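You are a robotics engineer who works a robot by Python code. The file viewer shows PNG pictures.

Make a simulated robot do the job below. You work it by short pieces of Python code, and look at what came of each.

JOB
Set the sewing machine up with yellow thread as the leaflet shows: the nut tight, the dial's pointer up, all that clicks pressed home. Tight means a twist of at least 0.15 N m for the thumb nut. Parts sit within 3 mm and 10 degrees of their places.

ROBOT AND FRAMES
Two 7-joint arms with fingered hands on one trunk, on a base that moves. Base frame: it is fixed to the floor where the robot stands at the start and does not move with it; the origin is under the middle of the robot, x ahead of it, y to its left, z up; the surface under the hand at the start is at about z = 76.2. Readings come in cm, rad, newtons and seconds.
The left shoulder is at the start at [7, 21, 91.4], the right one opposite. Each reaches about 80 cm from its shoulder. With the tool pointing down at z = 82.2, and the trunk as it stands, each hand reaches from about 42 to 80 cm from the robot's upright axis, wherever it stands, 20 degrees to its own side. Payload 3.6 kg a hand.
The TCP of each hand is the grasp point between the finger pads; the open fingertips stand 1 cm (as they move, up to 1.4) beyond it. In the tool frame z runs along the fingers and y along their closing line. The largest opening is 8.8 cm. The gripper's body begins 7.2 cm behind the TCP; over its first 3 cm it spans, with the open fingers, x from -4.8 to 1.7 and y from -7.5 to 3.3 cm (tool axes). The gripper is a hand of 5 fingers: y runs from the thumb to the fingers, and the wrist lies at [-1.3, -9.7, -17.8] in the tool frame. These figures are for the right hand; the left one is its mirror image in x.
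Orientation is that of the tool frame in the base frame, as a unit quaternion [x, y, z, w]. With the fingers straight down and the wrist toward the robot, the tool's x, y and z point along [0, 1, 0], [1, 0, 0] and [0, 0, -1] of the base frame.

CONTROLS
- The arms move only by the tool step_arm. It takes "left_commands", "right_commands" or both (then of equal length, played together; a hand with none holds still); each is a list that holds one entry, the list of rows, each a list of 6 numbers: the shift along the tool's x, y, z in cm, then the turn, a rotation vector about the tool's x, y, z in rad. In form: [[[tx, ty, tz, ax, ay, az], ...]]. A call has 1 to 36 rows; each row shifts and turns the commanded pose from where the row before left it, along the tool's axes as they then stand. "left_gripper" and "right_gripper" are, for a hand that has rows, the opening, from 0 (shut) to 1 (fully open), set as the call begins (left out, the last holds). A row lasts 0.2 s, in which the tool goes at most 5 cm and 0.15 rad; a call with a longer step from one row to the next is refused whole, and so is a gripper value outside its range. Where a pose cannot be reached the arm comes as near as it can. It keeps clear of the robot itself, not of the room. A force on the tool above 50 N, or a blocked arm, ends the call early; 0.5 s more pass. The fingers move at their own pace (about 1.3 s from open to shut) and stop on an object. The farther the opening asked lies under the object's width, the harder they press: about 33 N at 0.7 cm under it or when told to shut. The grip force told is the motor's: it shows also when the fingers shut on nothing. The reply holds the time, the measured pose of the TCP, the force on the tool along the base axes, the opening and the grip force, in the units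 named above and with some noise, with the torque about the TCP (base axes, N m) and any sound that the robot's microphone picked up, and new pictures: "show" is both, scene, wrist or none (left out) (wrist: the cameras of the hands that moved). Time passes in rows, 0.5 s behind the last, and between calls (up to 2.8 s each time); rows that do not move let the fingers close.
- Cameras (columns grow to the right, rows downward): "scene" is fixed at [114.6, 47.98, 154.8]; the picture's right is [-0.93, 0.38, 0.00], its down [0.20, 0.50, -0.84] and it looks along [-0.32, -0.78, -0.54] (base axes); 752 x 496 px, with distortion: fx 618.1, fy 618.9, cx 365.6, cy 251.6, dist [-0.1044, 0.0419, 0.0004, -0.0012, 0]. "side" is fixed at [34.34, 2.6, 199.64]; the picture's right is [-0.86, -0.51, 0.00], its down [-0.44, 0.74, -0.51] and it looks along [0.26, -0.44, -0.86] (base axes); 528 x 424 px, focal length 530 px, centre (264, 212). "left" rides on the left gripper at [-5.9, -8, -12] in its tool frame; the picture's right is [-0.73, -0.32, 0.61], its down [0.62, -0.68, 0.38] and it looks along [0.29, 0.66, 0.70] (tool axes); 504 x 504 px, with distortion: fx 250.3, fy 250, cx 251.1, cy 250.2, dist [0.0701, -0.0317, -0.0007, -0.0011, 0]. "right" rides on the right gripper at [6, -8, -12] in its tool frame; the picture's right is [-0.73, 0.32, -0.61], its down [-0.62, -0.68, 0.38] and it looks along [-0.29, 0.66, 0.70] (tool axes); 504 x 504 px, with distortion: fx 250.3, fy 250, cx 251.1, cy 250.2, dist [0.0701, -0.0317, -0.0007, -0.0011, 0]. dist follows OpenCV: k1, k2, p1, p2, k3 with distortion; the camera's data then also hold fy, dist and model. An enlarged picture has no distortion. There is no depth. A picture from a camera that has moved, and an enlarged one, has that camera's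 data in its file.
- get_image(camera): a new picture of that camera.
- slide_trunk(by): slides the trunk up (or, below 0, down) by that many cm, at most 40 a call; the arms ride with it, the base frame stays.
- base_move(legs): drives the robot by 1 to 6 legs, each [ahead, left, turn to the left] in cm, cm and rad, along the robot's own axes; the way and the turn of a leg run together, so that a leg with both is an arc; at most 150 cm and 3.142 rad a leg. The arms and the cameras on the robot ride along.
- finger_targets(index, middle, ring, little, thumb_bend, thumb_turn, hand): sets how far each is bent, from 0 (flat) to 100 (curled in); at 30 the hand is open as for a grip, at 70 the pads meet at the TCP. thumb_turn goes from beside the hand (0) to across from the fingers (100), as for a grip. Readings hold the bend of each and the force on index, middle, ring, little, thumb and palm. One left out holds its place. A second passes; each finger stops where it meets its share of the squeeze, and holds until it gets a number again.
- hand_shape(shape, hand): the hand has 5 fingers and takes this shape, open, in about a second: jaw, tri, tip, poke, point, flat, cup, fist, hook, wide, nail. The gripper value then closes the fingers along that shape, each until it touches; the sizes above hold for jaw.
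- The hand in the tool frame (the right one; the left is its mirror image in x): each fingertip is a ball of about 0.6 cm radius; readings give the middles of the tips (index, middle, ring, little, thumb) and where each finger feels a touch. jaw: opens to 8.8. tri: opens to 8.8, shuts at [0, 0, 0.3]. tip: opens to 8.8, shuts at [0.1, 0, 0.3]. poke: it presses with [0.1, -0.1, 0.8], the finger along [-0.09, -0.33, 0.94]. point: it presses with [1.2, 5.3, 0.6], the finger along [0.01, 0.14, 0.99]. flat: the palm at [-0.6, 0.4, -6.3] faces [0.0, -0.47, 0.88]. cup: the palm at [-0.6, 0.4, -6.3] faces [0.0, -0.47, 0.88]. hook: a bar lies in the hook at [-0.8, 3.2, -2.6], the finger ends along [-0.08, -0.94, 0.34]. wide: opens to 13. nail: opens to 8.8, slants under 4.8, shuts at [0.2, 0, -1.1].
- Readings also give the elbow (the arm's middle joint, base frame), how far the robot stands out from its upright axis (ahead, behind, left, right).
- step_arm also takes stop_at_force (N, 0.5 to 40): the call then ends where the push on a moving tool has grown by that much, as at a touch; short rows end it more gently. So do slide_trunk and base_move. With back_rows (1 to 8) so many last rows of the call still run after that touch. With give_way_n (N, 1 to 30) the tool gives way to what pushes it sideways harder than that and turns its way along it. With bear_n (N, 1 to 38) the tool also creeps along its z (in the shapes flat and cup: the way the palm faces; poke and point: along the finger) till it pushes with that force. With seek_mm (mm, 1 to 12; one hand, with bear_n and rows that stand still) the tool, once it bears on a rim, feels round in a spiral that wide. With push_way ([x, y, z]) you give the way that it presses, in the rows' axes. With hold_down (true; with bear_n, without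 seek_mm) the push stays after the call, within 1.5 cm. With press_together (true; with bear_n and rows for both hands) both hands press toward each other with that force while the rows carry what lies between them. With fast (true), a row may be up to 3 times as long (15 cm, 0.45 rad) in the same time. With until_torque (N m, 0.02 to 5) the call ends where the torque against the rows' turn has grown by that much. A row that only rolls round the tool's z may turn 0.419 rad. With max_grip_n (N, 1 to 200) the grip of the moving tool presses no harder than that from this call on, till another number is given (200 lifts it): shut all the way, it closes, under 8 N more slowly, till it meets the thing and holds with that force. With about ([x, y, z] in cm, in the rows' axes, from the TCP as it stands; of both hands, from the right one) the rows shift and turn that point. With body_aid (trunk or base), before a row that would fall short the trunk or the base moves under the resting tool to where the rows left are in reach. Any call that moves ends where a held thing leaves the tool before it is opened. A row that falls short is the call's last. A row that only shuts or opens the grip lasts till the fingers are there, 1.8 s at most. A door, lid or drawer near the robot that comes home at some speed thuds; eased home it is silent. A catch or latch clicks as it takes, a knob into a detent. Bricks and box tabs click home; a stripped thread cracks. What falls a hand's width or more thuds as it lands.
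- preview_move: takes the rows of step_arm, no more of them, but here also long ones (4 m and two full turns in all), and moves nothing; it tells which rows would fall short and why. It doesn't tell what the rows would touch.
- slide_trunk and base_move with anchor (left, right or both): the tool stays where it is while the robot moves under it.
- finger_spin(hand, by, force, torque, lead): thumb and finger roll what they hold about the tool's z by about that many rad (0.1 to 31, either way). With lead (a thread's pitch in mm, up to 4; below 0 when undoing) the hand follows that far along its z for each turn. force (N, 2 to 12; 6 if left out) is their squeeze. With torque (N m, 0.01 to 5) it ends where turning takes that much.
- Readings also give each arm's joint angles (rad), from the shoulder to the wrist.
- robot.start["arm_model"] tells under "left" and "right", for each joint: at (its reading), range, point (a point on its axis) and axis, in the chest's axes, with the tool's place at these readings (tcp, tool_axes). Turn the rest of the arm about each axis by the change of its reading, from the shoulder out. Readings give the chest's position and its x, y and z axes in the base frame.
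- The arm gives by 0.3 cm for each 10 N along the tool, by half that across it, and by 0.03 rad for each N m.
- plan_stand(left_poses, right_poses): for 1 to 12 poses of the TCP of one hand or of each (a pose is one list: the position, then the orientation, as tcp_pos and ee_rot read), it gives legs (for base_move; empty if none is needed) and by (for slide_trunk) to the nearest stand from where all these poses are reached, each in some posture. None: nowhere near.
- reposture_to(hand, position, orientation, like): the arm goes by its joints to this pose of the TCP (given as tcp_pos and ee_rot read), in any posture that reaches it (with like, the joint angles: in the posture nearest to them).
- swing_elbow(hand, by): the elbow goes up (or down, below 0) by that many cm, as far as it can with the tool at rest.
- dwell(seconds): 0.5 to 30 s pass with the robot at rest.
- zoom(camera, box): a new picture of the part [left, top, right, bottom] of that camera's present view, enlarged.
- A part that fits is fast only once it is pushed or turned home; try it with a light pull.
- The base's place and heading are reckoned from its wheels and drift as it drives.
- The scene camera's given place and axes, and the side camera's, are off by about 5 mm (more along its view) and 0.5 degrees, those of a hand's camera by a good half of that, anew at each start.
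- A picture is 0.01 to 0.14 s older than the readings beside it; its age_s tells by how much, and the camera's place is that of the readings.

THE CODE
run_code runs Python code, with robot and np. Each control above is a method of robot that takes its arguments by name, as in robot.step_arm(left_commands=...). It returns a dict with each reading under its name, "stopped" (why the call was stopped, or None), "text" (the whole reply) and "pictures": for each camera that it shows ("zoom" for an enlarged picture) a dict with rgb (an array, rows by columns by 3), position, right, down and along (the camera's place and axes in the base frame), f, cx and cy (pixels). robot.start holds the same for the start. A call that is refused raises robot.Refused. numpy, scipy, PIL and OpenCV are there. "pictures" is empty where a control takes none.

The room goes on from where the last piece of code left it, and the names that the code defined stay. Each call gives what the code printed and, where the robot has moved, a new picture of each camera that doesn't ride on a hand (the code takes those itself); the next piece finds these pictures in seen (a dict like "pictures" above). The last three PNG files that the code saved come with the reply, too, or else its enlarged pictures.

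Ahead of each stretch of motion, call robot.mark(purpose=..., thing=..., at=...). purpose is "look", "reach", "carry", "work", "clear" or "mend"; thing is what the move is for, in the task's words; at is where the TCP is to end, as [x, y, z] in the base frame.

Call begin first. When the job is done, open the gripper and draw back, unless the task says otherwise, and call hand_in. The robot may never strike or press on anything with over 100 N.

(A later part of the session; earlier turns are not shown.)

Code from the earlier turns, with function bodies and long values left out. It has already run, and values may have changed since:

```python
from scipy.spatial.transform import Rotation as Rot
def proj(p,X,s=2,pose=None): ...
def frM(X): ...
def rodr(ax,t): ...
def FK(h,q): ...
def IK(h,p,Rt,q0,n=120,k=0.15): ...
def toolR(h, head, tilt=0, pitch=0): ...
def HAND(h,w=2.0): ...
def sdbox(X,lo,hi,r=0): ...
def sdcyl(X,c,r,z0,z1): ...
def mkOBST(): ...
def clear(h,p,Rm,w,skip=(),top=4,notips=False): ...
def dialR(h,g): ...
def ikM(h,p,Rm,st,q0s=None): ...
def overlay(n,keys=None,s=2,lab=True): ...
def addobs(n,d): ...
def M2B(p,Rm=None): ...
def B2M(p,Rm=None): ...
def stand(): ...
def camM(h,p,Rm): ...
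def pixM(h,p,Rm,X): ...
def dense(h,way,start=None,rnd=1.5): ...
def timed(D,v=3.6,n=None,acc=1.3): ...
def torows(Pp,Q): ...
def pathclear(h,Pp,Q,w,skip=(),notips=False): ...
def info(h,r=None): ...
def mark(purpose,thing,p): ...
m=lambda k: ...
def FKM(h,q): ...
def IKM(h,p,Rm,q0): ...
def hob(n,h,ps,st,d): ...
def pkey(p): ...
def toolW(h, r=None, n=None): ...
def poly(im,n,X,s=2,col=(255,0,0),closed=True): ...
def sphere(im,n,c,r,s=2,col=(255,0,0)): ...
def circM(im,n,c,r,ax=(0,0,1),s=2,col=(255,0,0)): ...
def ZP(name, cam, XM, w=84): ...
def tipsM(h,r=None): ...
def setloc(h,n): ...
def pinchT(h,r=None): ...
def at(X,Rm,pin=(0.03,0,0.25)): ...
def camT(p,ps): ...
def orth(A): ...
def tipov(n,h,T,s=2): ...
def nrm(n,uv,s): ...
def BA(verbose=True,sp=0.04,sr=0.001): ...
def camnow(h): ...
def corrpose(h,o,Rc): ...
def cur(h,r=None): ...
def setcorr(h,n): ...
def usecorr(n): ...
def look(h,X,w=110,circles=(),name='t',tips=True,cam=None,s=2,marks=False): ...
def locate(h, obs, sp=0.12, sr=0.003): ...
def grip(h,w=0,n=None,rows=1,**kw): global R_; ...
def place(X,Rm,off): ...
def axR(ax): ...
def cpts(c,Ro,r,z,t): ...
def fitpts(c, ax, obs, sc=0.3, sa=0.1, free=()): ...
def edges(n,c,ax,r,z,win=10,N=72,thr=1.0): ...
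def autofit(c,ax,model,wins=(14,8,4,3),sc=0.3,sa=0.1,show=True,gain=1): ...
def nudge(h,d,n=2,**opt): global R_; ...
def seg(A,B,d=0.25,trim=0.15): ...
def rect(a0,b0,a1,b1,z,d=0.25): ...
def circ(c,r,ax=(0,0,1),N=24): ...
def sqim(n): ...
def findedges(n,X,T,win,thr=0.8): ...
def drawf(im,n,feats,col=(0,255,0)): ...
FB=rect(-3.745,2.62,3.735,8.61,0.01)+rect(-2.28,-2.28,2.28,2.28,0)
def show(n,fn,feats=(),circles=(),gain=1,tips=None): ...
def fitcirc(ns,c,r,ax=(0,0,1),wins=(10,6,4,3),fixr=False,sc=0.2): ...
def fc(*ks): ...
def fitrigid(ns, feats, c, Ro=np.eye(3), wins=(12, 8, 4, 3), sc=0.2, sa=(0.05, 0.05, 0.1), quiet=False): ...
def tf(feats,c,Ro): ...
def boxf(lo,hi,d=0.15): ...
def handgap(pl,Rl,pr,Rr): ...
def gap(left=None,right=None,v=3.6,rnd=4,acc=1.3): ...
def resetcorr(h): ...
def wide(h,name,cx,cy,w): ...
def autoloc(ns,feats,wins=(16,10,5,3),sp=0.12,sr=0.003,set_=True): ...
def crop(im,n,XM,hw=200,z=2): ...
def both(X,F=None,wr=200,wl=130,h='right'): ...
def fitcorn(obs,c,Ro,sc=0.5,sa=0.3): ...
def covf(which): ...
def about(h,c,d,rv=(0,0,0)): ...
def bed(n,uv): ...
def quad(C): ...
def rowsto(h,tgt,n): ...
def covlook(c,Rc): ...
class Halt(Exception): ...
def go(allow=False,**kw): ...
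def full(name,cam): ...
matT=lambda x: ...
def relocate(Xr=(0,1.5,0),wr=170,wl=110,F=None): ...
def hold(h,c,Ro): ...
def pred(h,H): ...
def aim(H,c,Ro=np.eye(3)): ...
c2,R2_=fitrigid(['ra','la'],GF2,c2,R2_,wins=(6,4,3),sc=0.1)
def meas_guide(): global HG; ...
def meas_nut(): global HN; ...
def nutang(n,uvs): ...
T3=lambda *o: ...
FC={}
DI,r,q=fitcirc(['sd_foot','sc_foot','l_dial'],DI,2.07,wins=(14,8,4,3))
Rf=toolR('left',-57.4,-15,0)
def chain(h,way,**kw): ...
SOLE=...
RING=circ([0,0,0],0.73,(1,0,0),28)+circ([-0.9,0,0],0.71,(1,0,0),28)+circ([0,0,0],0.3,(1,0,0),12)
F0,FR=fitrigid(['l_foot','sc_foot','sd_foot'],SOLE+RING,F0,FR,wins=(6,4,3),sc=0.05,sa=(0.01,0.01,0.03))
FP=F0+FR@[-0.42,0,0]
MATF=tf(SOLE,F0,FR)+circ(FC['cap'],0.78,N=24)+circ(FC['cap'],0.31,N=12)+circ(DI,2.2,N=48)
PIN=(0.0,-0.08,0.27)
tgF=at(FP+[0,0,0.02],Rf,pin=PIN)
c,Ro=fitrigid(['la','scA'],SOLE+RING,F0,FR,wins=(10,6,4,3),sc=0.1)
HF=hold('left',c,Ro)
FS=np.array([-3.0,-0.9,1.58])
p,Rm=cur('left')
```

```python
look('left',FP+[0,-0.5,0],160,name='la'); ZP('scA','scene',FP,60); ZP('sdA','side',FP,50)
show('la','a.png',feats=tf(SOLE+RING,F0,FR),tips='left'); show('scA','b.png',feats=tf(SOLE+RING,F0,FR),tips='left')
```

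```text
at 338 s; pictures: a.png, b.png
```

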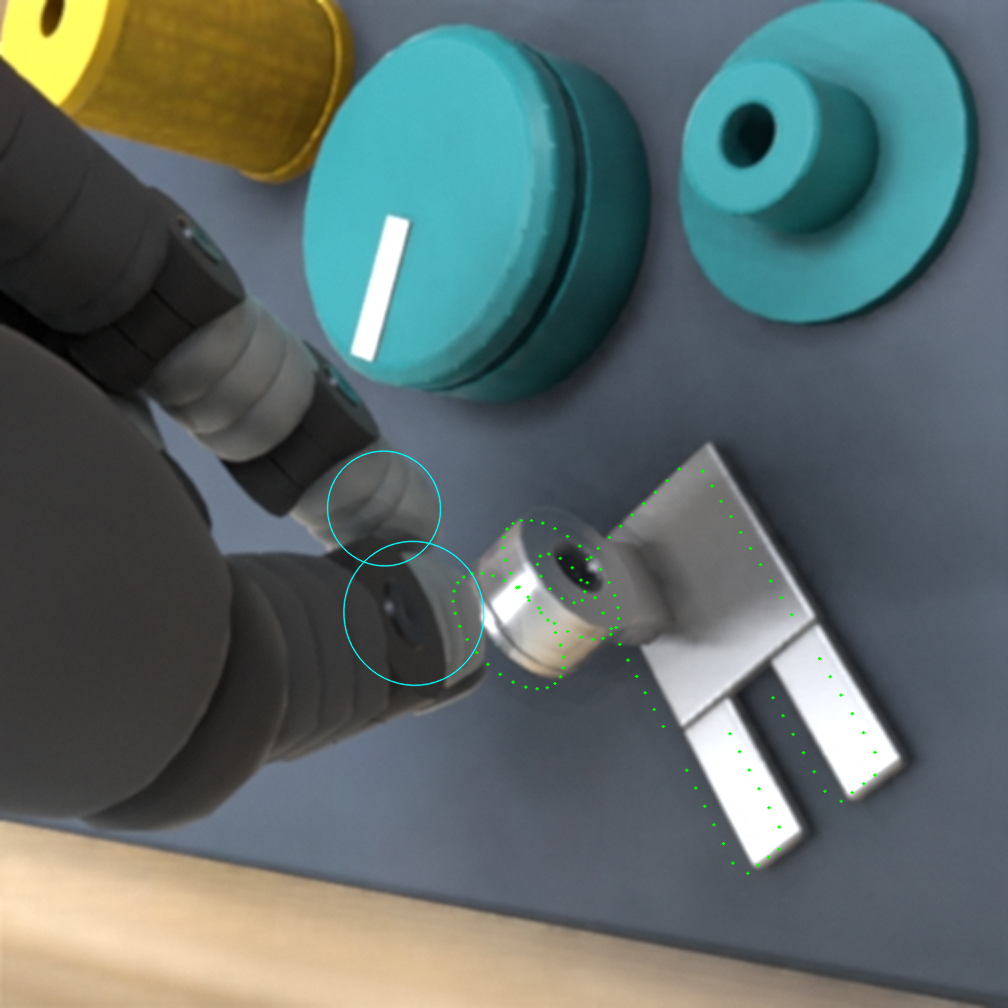

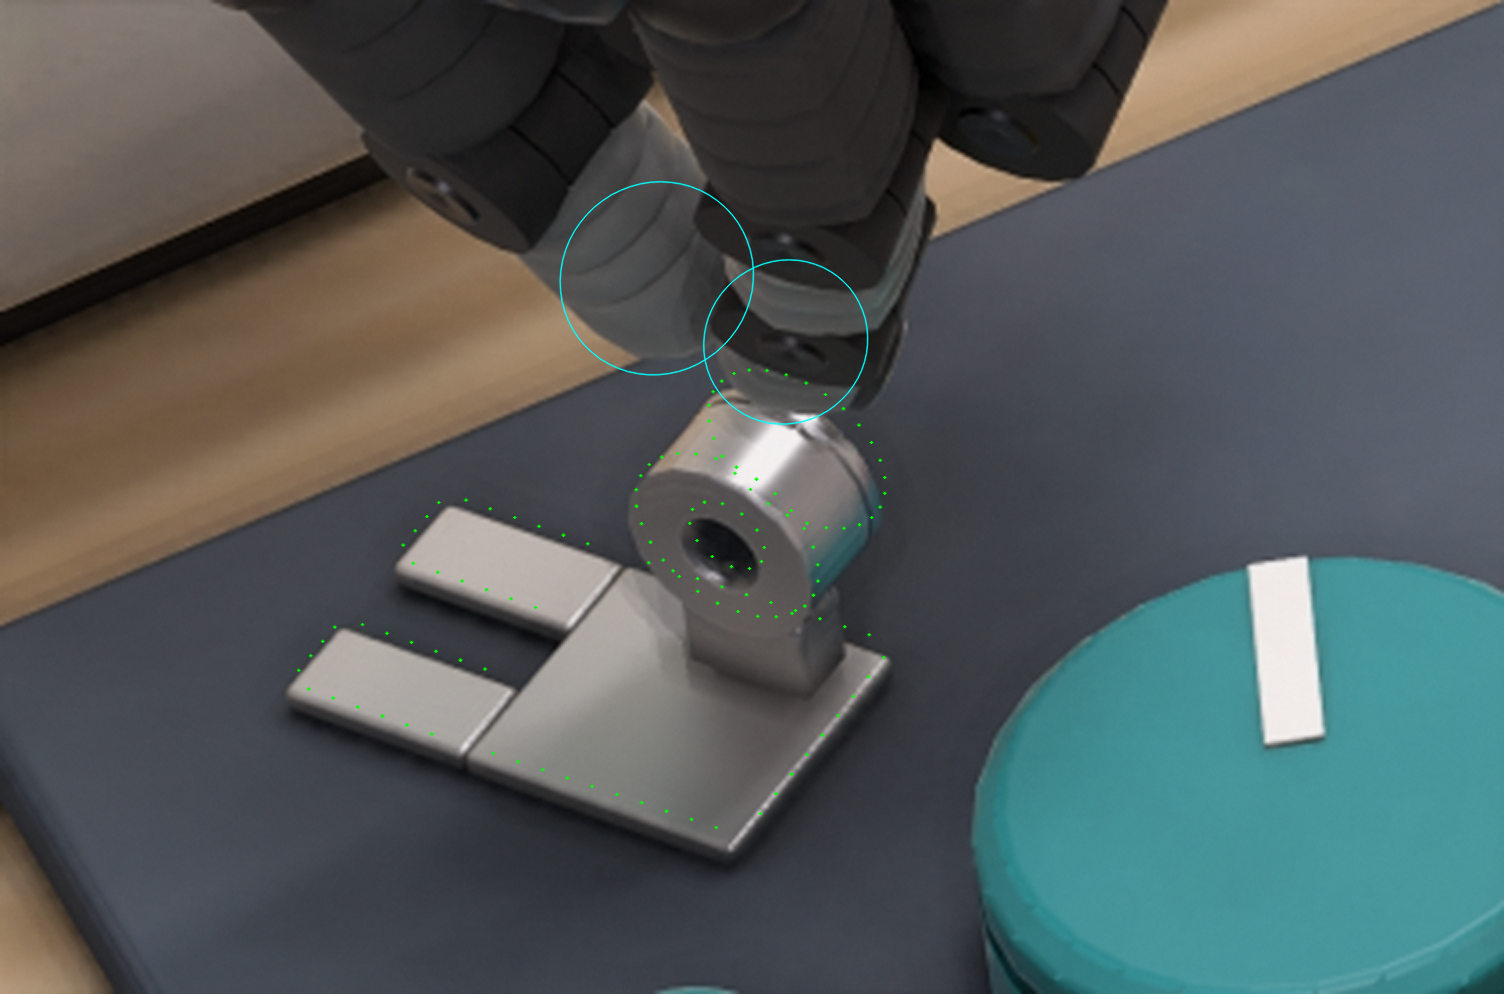

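```python
CAPF=circ(FC['cap'],0.78,N=24)+circ(FC['cap'],0.31,N=12)
F0,FR=fitrigid(['scA','sdA'],SOLE+RING,F0+[-0.08,-0.12,0],FR,wins=(14,10,6,4,3),sc=0.1,sa=(0.003,0.003,0.03))
MATF=tf(SOLE,F0,FR)+CAPF+circ(DI,2.2,N=48)
autoloc('la',MATF,wins=(22,14,8,4,3))
FP=F0+FR@[-0.45,0,-0.36]
hd=np.degrees(np.arctan2(FR[1,1],FR[0,1])); print(F0,hd)
Rf=toolR('left',hd,-15,0); tgF=at(FP,Rf,pin=PIN); print(clear('left',*tgF,2.0))
mark('mend','presser foot',tgF[0])
p,Rm=cur('left')
go(left=[(np.r_[tgF[0][:2],p[2]-0.3],Rf),tgF],lw=2.05,v=0.8,acc=0.35,rnd=0.3,pad=1,opt=dict(stop_at_force=3))
look('left',FP+[0,-0.5,0],160,name='la'); autoloc('la',MATF,wins=(22,14,8,4,3))
ZP('scA','scene',FP,60); ZP('sdA','side',FP,50)
show('la','a.png',feats=MATF+tf(RING,F0,FR),tips='left'); show('scA','b.png',feats=tf(SOLE+RING,F0,FR),tips='left')
p,Rm=cur('left'); print('pinch in foot frame',FR.T@(p+Rm@PIN-F0),[FR.T@(t-F0) for t in tipsM('left')])
```

```text
centre [ -1.12  -11.086  -4.669] rot deg [   0.38   -0.2  -148.91] inl 123 / 155
left located: inliers 84 / 110 of 145; corr left tcp shift [0.067 0.032 0.034] total [0.06 0.08 0.05] [-0.01  0.18  0.07]
[ -1.11951694 -11.08642263  -4.66859358] -58.913033032294216
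[(-0.13, 'dial', 'imid'), (0.6, 'table', 'idist'), (2.3, 'cap', 'idist'), (2.58, 'caphub', 'imid')]
left M [ -0.7  -10.82  -4.8 ] F [0.7 0.3 0. ] w 2.1 grip 0.0 ff [0.1, 0.1, 0.0, 0.0, 0.0, 0.1] q [ 1.14  0.73 -1.82  1.31  2.15 -1.11 -2.39]
   tips [0.08, 1.57, 0.29] [0.1, -1.69, 0.09] stopped None {"left joints allow a turn about the tool's z of": [2.269, -2.443]}
left located: inliers 65 / 90 of 145; corr left tcp shift [ 0.015 -0.107 -0.044] total [ 0.07 -0.03  0.  ] [-0.03  0.18 -0.02]
pinch in foot frame [-0.52008662  0.00356835 -0.43939972] [array([-0.6002273 ,  1.65365339, -0.44923928]), array([-0.57238746, -1.60496603, -0.22872993])]
at 340 s; pictures: scene, side, a.png, b.png
```

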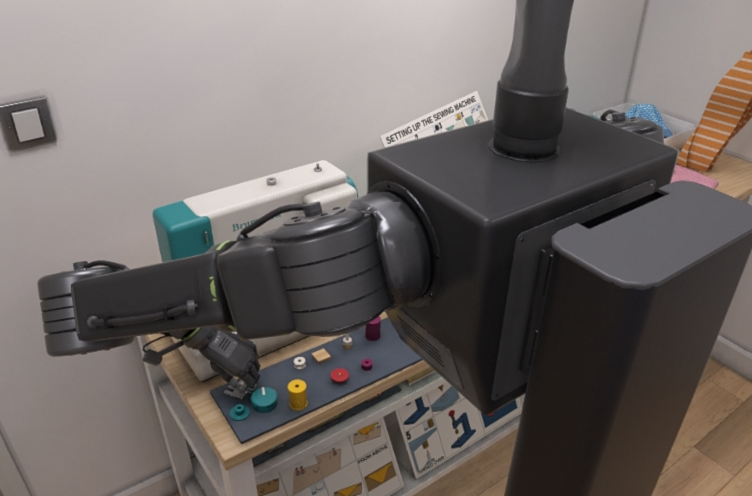

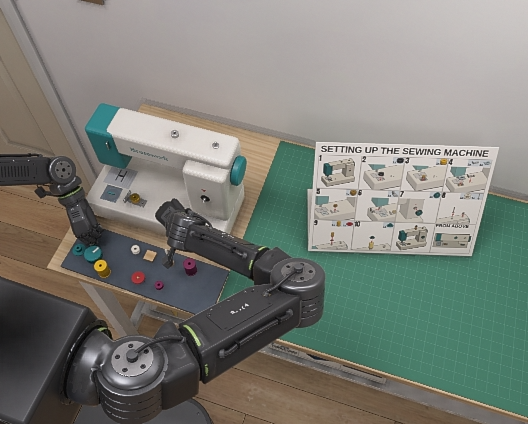

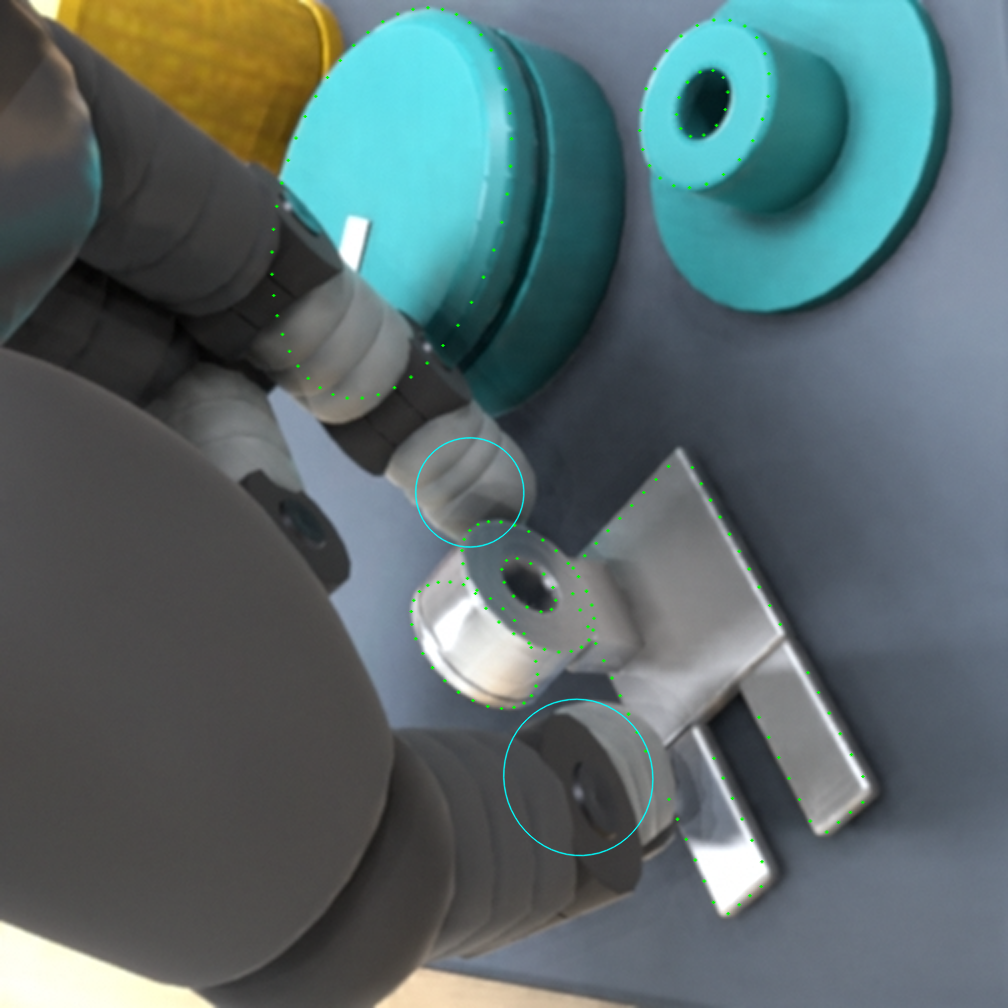

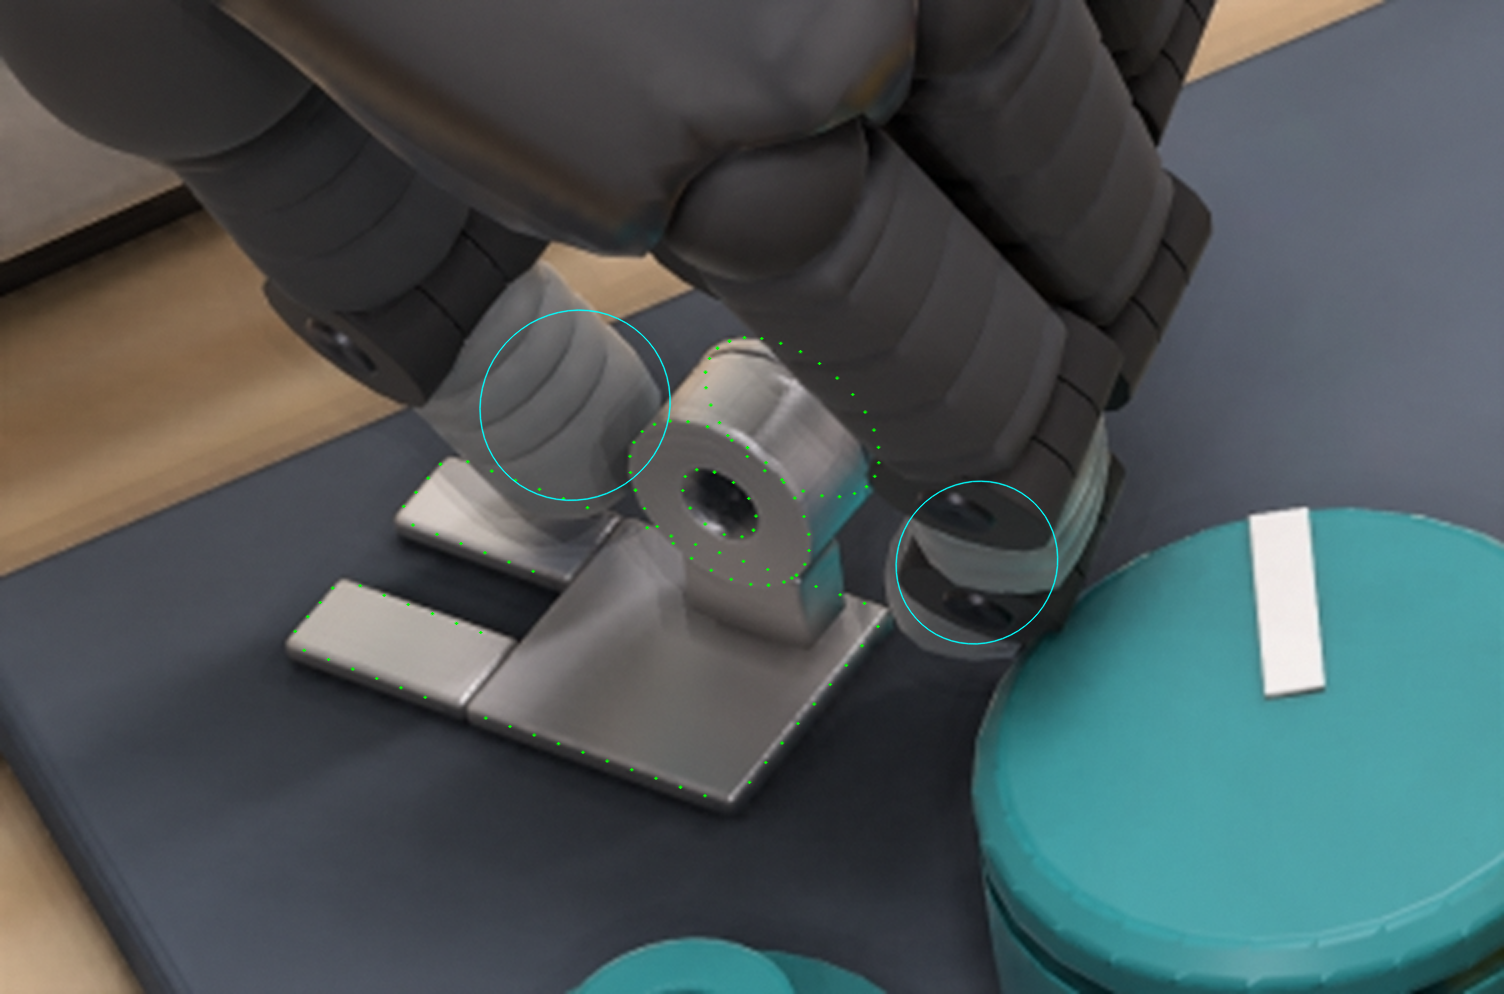

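```python
grip('left',0,n=8,rows=1)
look('left',FP+[0,-0.5,0],160,name='la'); autoloc('la',CAPF+circ(DI,2.2,N=48),wins=(14,8,4,3),sp=0.06)
ZP('scA','scene',FP,60); ZP('sdA','side',FP,50)
c,Ro=fitrigid(['la','scA'],SOLE+RING,F0,FR,wins=(20,14,10,6,4,3),sc=0.15); HF=hold('left',c,Ro); print(Rot.from_matrix(Ro).as_euler('ZYX',degrees=True))
show('la','a.png',feats=tf(SOLE+RING,c,Ro),tips='left'); show('scA','b.png',feats=tf(SOLE+RING,c,Ro),tips='left')
p,Rm=cur('left'); print('pinch in foot frame',Ro.T@(p+Rm@PIN-c),[Ro.T@(t-c) for t in tipsM('left')])
```

```text
left M [ -0.68 -10.94  -4.85] F [ 0.1 -0.2  0.2] w 0.91 grip 3.3 ff [4.3, 0.0, 0.0, 0.0, 5.7, 0.1] q [ 1.14  0.73 -1.82  1.31  2.15 -1.11 -2.39]
   tips [-0.08, 0.94, 0.37] [0.06, -1.0, 0.23] stopped None {'left_mean force': [0.06, -0.02, 0.16], 'left_touch': [[-0.09, 0.54, 0.17], None, None, None, [0.02, -0.81, 0.11]], 'right_mean force': [-0.16, 0.16, -0.05], "left joints allow a turn about the tool's z of": [2.269, -2.443]}
left located: inliers 41 / 48 of 84; corr left tcp shift [-0.012 -0.001  0.008] total [ 0.06 -0.03  0.01] [-0.04  0.07  0.02]
centre [ -1.127 -11.128  -4.552] rot deg [  -0.58   -1.63 -154.54] inl 81 / 111
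[-154.55240255   -0.66767412    1.05461891]
pinch in foot frame [-0.5421937  -0.0842734  -0.54002338] [array([-0.59261923,  0.93318705, -0.67797808]), array([-0.49882438, -1.00319312, -0.46718346])]
at 341 s; pictures: scene, side, a.png, b.png
```

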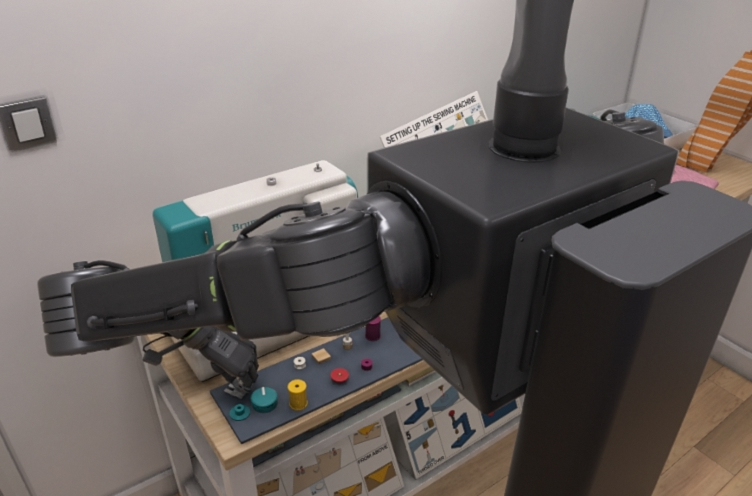

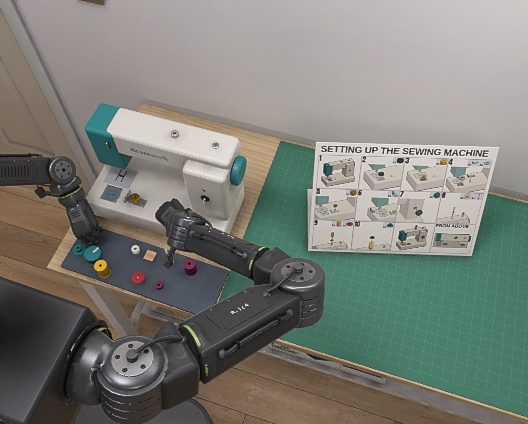

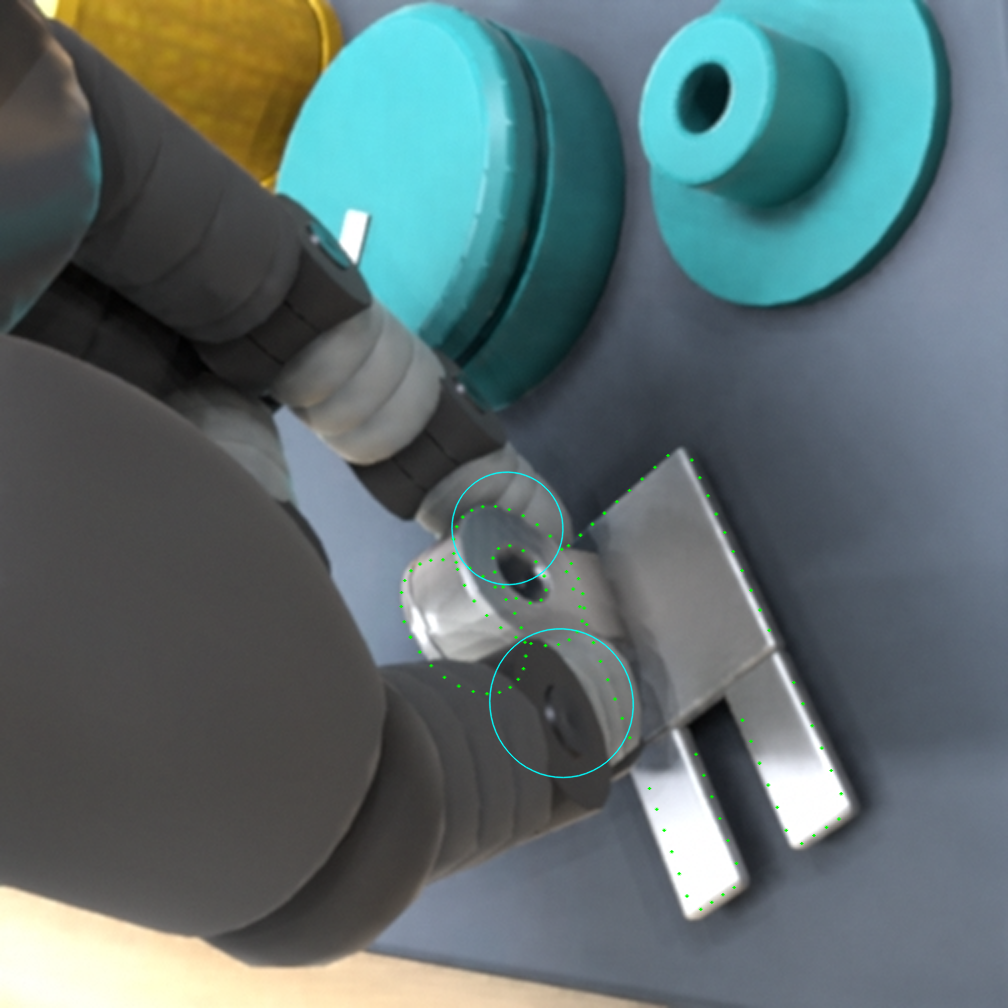

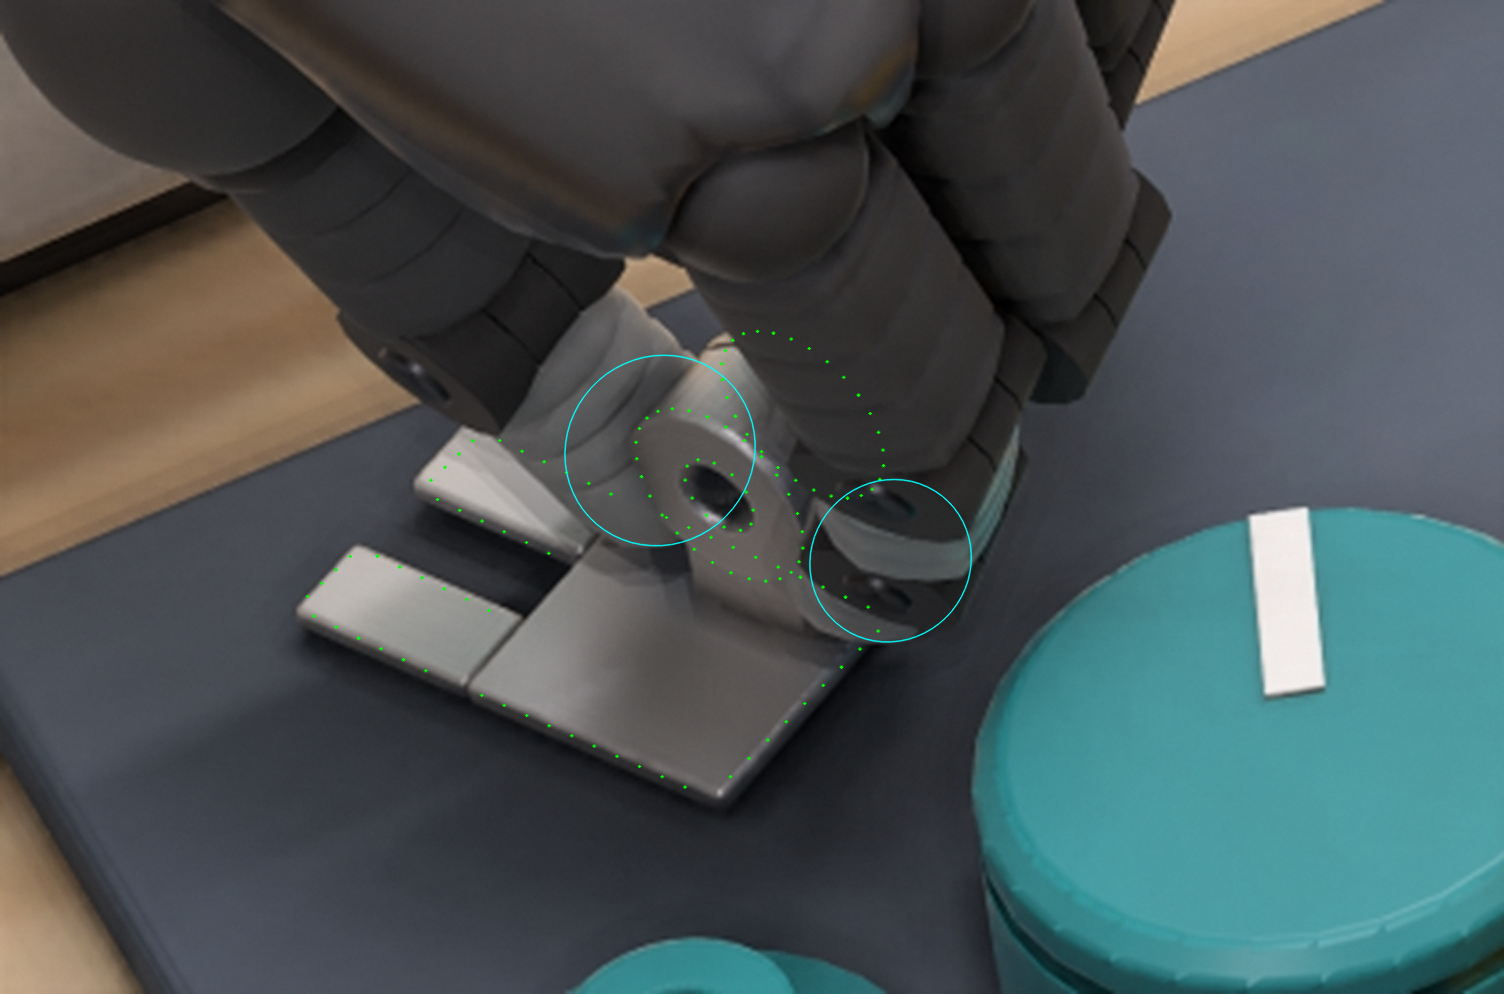

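```python
mark('carry','presser foot',FS+[-0.4,0,-0.2])
p,Rm=cur('left')
go(left=[(p+[0,0,3.5],Rm)],v=1.6,acc=0.5)
def fitmulti(ns,F,c,Ro,pv,spread=10,n=14,wins=(14,8,5,3),seed=0):
    rng=np.random.default_rng(seed); X=np.array([f[0] for f in F]);T=np.array([f[1] for f in F]); best=[]; pvM=c+Ro@np.array(pv,float)
    for i in range(n):
        Q=np.eye(3) if i==0 else Rot.from_rotvec(np.radians(rng.normal(0,spread/2,3))).as_matrix()
        c_,R1=fitrigid(ns,F,pvM+Q@(c-pvM),Q@Ro,wins=wins,sc=0.15,sa=(0.1,0.1,0.1),quiet=True); k=0
        for nn in ns:
            ok,Qe,Nn=findedges(nn,c_+X@R1.T,T@R1.T,4); k+=(ok&(abs(((proj(nn,frM(c_+X@R1.T))-Qe)*Nn).sum(1))<1.5)).sum()
        best.append((k,c_,R1))
    k,c,Ro=max(best,key=lambda t:t[0]); c,Ro=fitrigid(ns,F,c,Ro,wins=(4,3),sc=0.15,sa=(0.1,0.1,0.1),quiet=True)
    print('centre',c.round(3),'yaw,pitch(y),roll(x)',Rot.from_matrix(Ro).as_euler('ZYX',degrees=True).round(1),'score',k,sorted([b[0] for b in best])[::-1][:5]); return c,Ro
c,Ro=pred('left',HF); look('left',c+Ro@[0,-1,-0.6],140,name='la'); ZP('scA','scene',c+[0,0,-0.7],70)
c2,R2_=fitmulti(['la','scA'],SOLE+RING,c,Ro,[-0.5,0,-0.5])
show('la','a.png',feats=tf(SOLE+RING,c2,R2_),tips='left'); show('scA','b.png',feats=tf(SOLE+RING,c2,R2_),tips='left')
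```

```text
left M [ -0.84 -10.97  -1.41] F [ 0.4 -0.5  0. ] w 0.78 grip 3.1 ff [3.2, 0.0, 0.0, 0.0, 4.5, 0.1] q [ 1.22  0.78 -1.84  1.43  2.15 -1.13 -2.32]
   tips [-0.1, 0.9, 0.43] [0.01, -1.04, 0.17] stopped None {'left_touch': [[-0.07, 0.48, 0.19], None, None, None, [-0.03, -0.8, 0.18]], "left joints allow a turn about the tool's z of": [2.269, -2.443]}
centre [ -1.279 -11.177  -1.153] yaw,pitch(y),roll(x) [-1.522e+02  6.800e+00 -1.000e-01] score 85 [np.int64(85), np.int64(84), np.int64(81), np.int64(81), np.int64(78)]
at 343 s; pictures: scene, side, a.png, b.png
```

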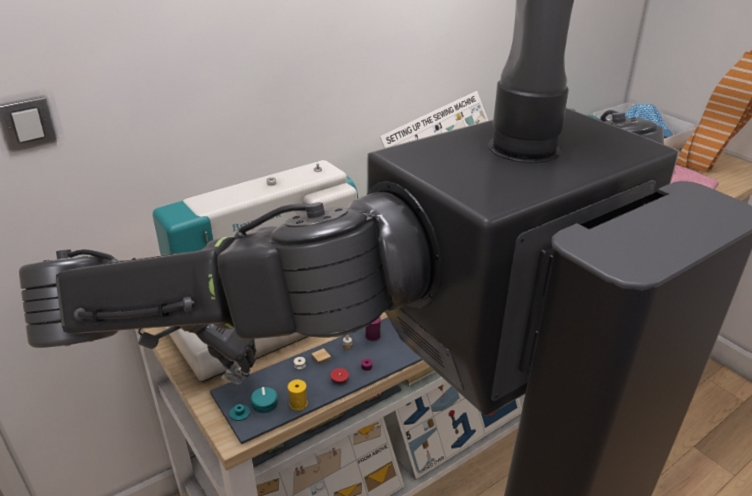

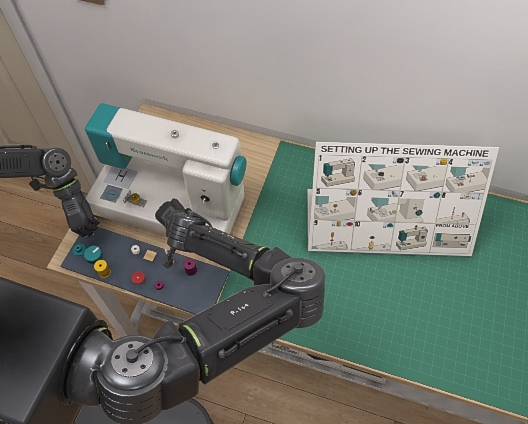

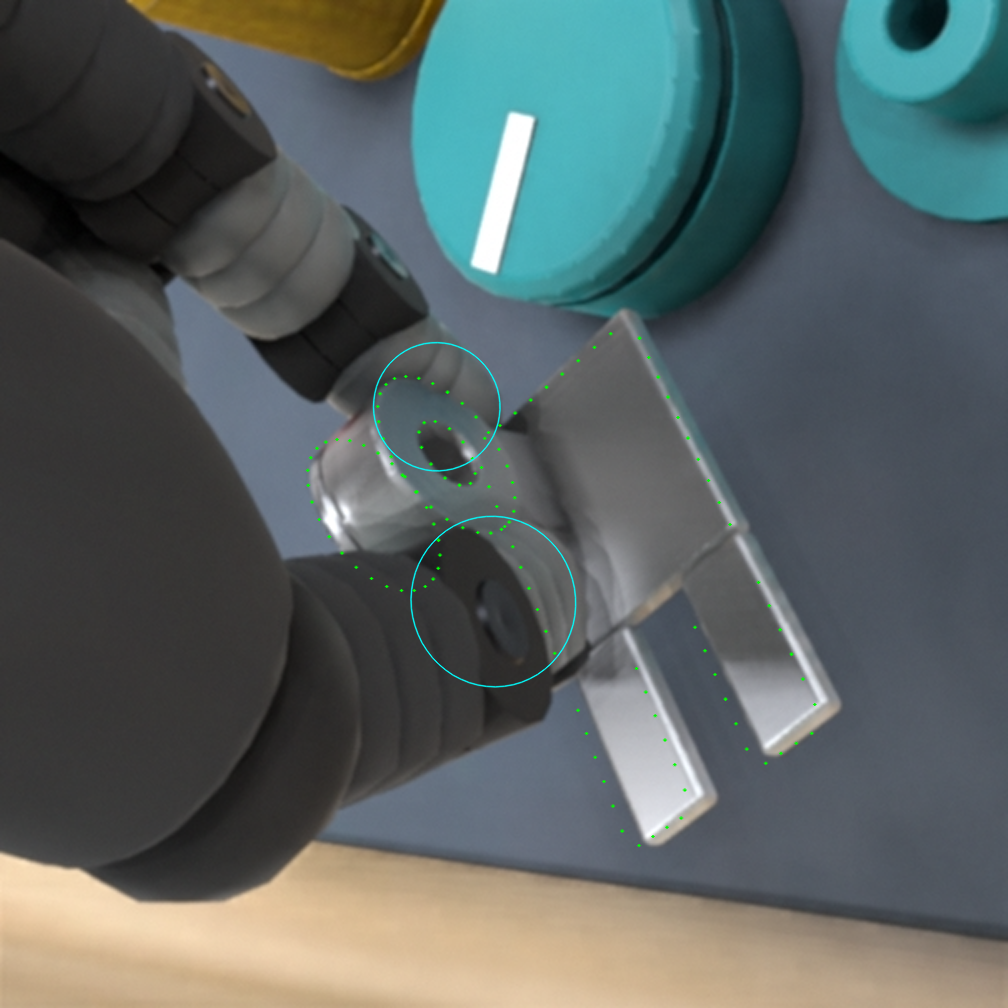

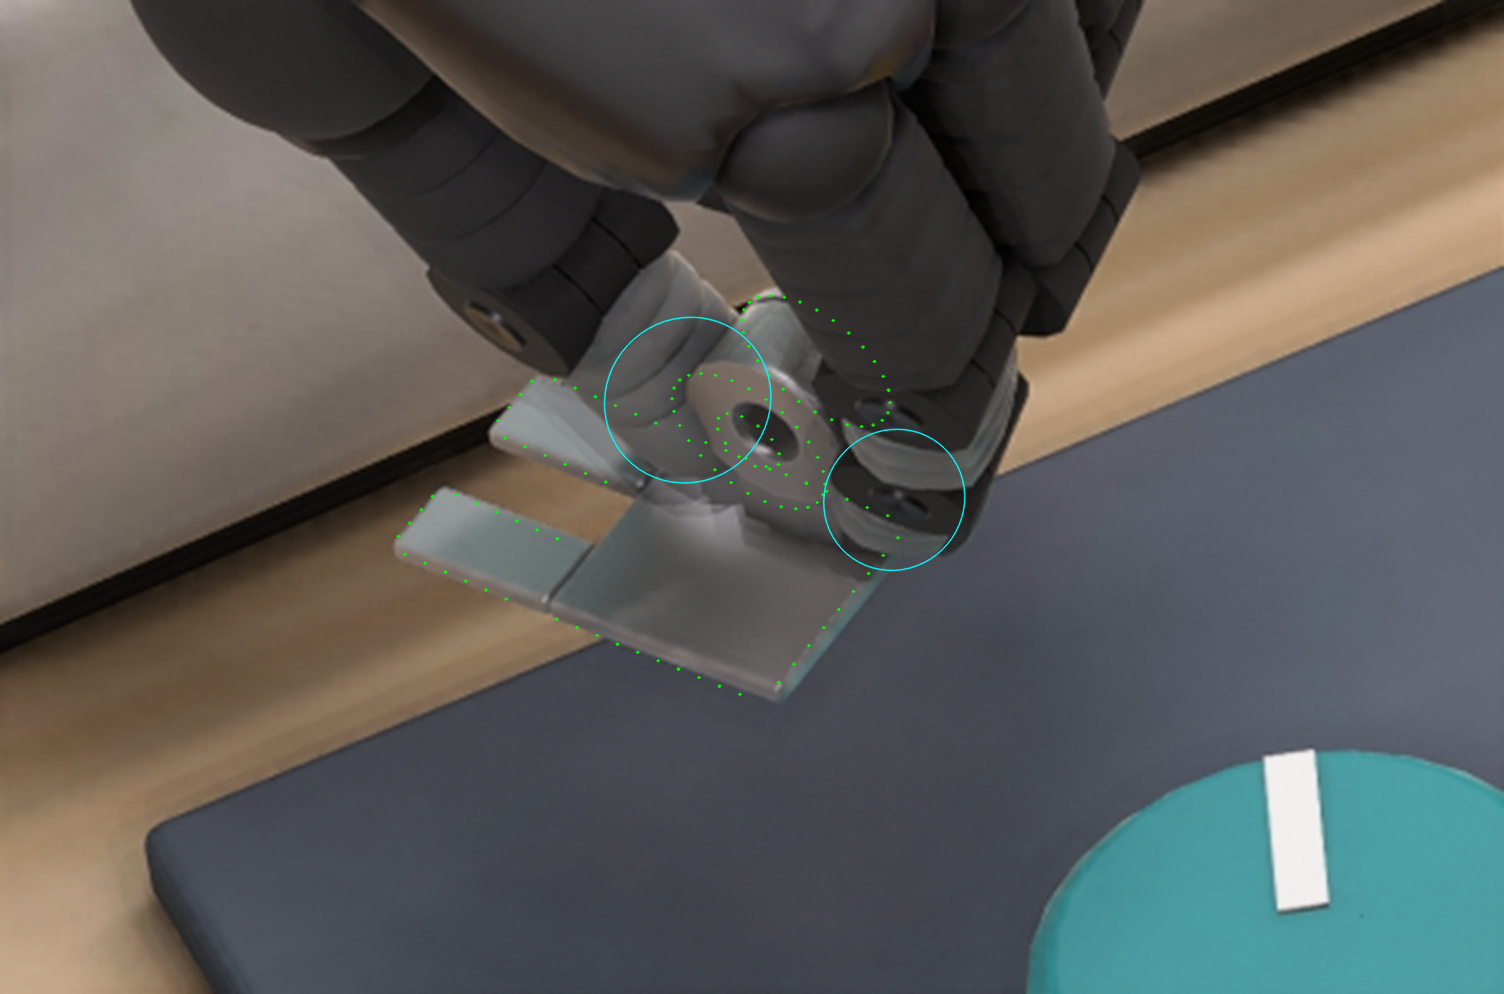

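```python
HF=hold('left',c2,rodr([0,0,1],np.radians(-152))@rodr([0,1,0],np.radians(4)))
p,Rm=cur('left'); tg=aim(HF,FS+[0,0,0.7]); hdE=np.degrees(np.arctan2(tg[1][1,1],tg[1][0,1])); print(hdE,tg[0])
Lw=[(p+[-0.3,0,2.5],toolR('left',-45,-15)),(np.array([-2.0,-9,2.9]),toolR('left',20,-15)),(np.array([-3.3,-4,2.9]),toolR('left',75,-17)),tg]
go(left=Lw,rnd=3,dry=True)
go(left=Lw,rnd=3,v=3.6,acc=0.8,pad=1)
def views(c,wl=140):
    look('left',c+[0,-0.8,-0.6],wl,name='la'); look('left',c+[0,-0.8,-0.6],56,name='ra',cam='right'); ZP('sdA','side',c+[0,-0.8,-0.6],50)
c,Ro=pred('left',HF); views(c); wide('left','lm',290,230,230); look('right',[0,1.5,0],110,name='rm')
show('lm','a.png',feats=FB+tf(SOLE+RING,c,Ro),tips='left'); show('ra','b.png',feats=FB+tf(SOLE+RING,c,Ro),tips='left'); show('sdA','c.png',feats=FB+tf(SOLE+RING,c,Ro),tips='left')
```

```text
92.9786279990042 [-3.46796759 -0.87702959  1.99252184]
left 25 rows [(1.15, 'bed', 'idist', 159), (1.35, 'head', 'mprox', 159), (2.24, 'rib', 'idist', 159)]
every row is in reach
left fingertips at the last pose, as now bent (base frame): [[110.0, -40.2, 84.6], [109.5, -39.1, 89.7], [110.6, -38.6, 90.6], [111.4, -38.3, 91.2], [109.5, -38.2, 84.9]]
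left M [-3.16 -0.9   2.08] F [ 0.3 -0.2  0. ] w 0.95 grip 3.3 ff [3.4, 0.0, 0.0, 0.0, 4.2, 0.0] q [ 1.03  0.79 -1.52  1.78  0.43 -1.25  1.24]
   tips [-0.1, 0.85, 0.28] [0.01, -1.04, 0.17] stopped None {'left_touch': [[-0.1, 0.52, 0.27], None, None, None, [-0.1, -0.92, 0.17]], "left joints allow a turn about the tool's z of": [2.269, -1.396]}
at 349 s; pictures: scene, side, a.png, b.png, c.png
```

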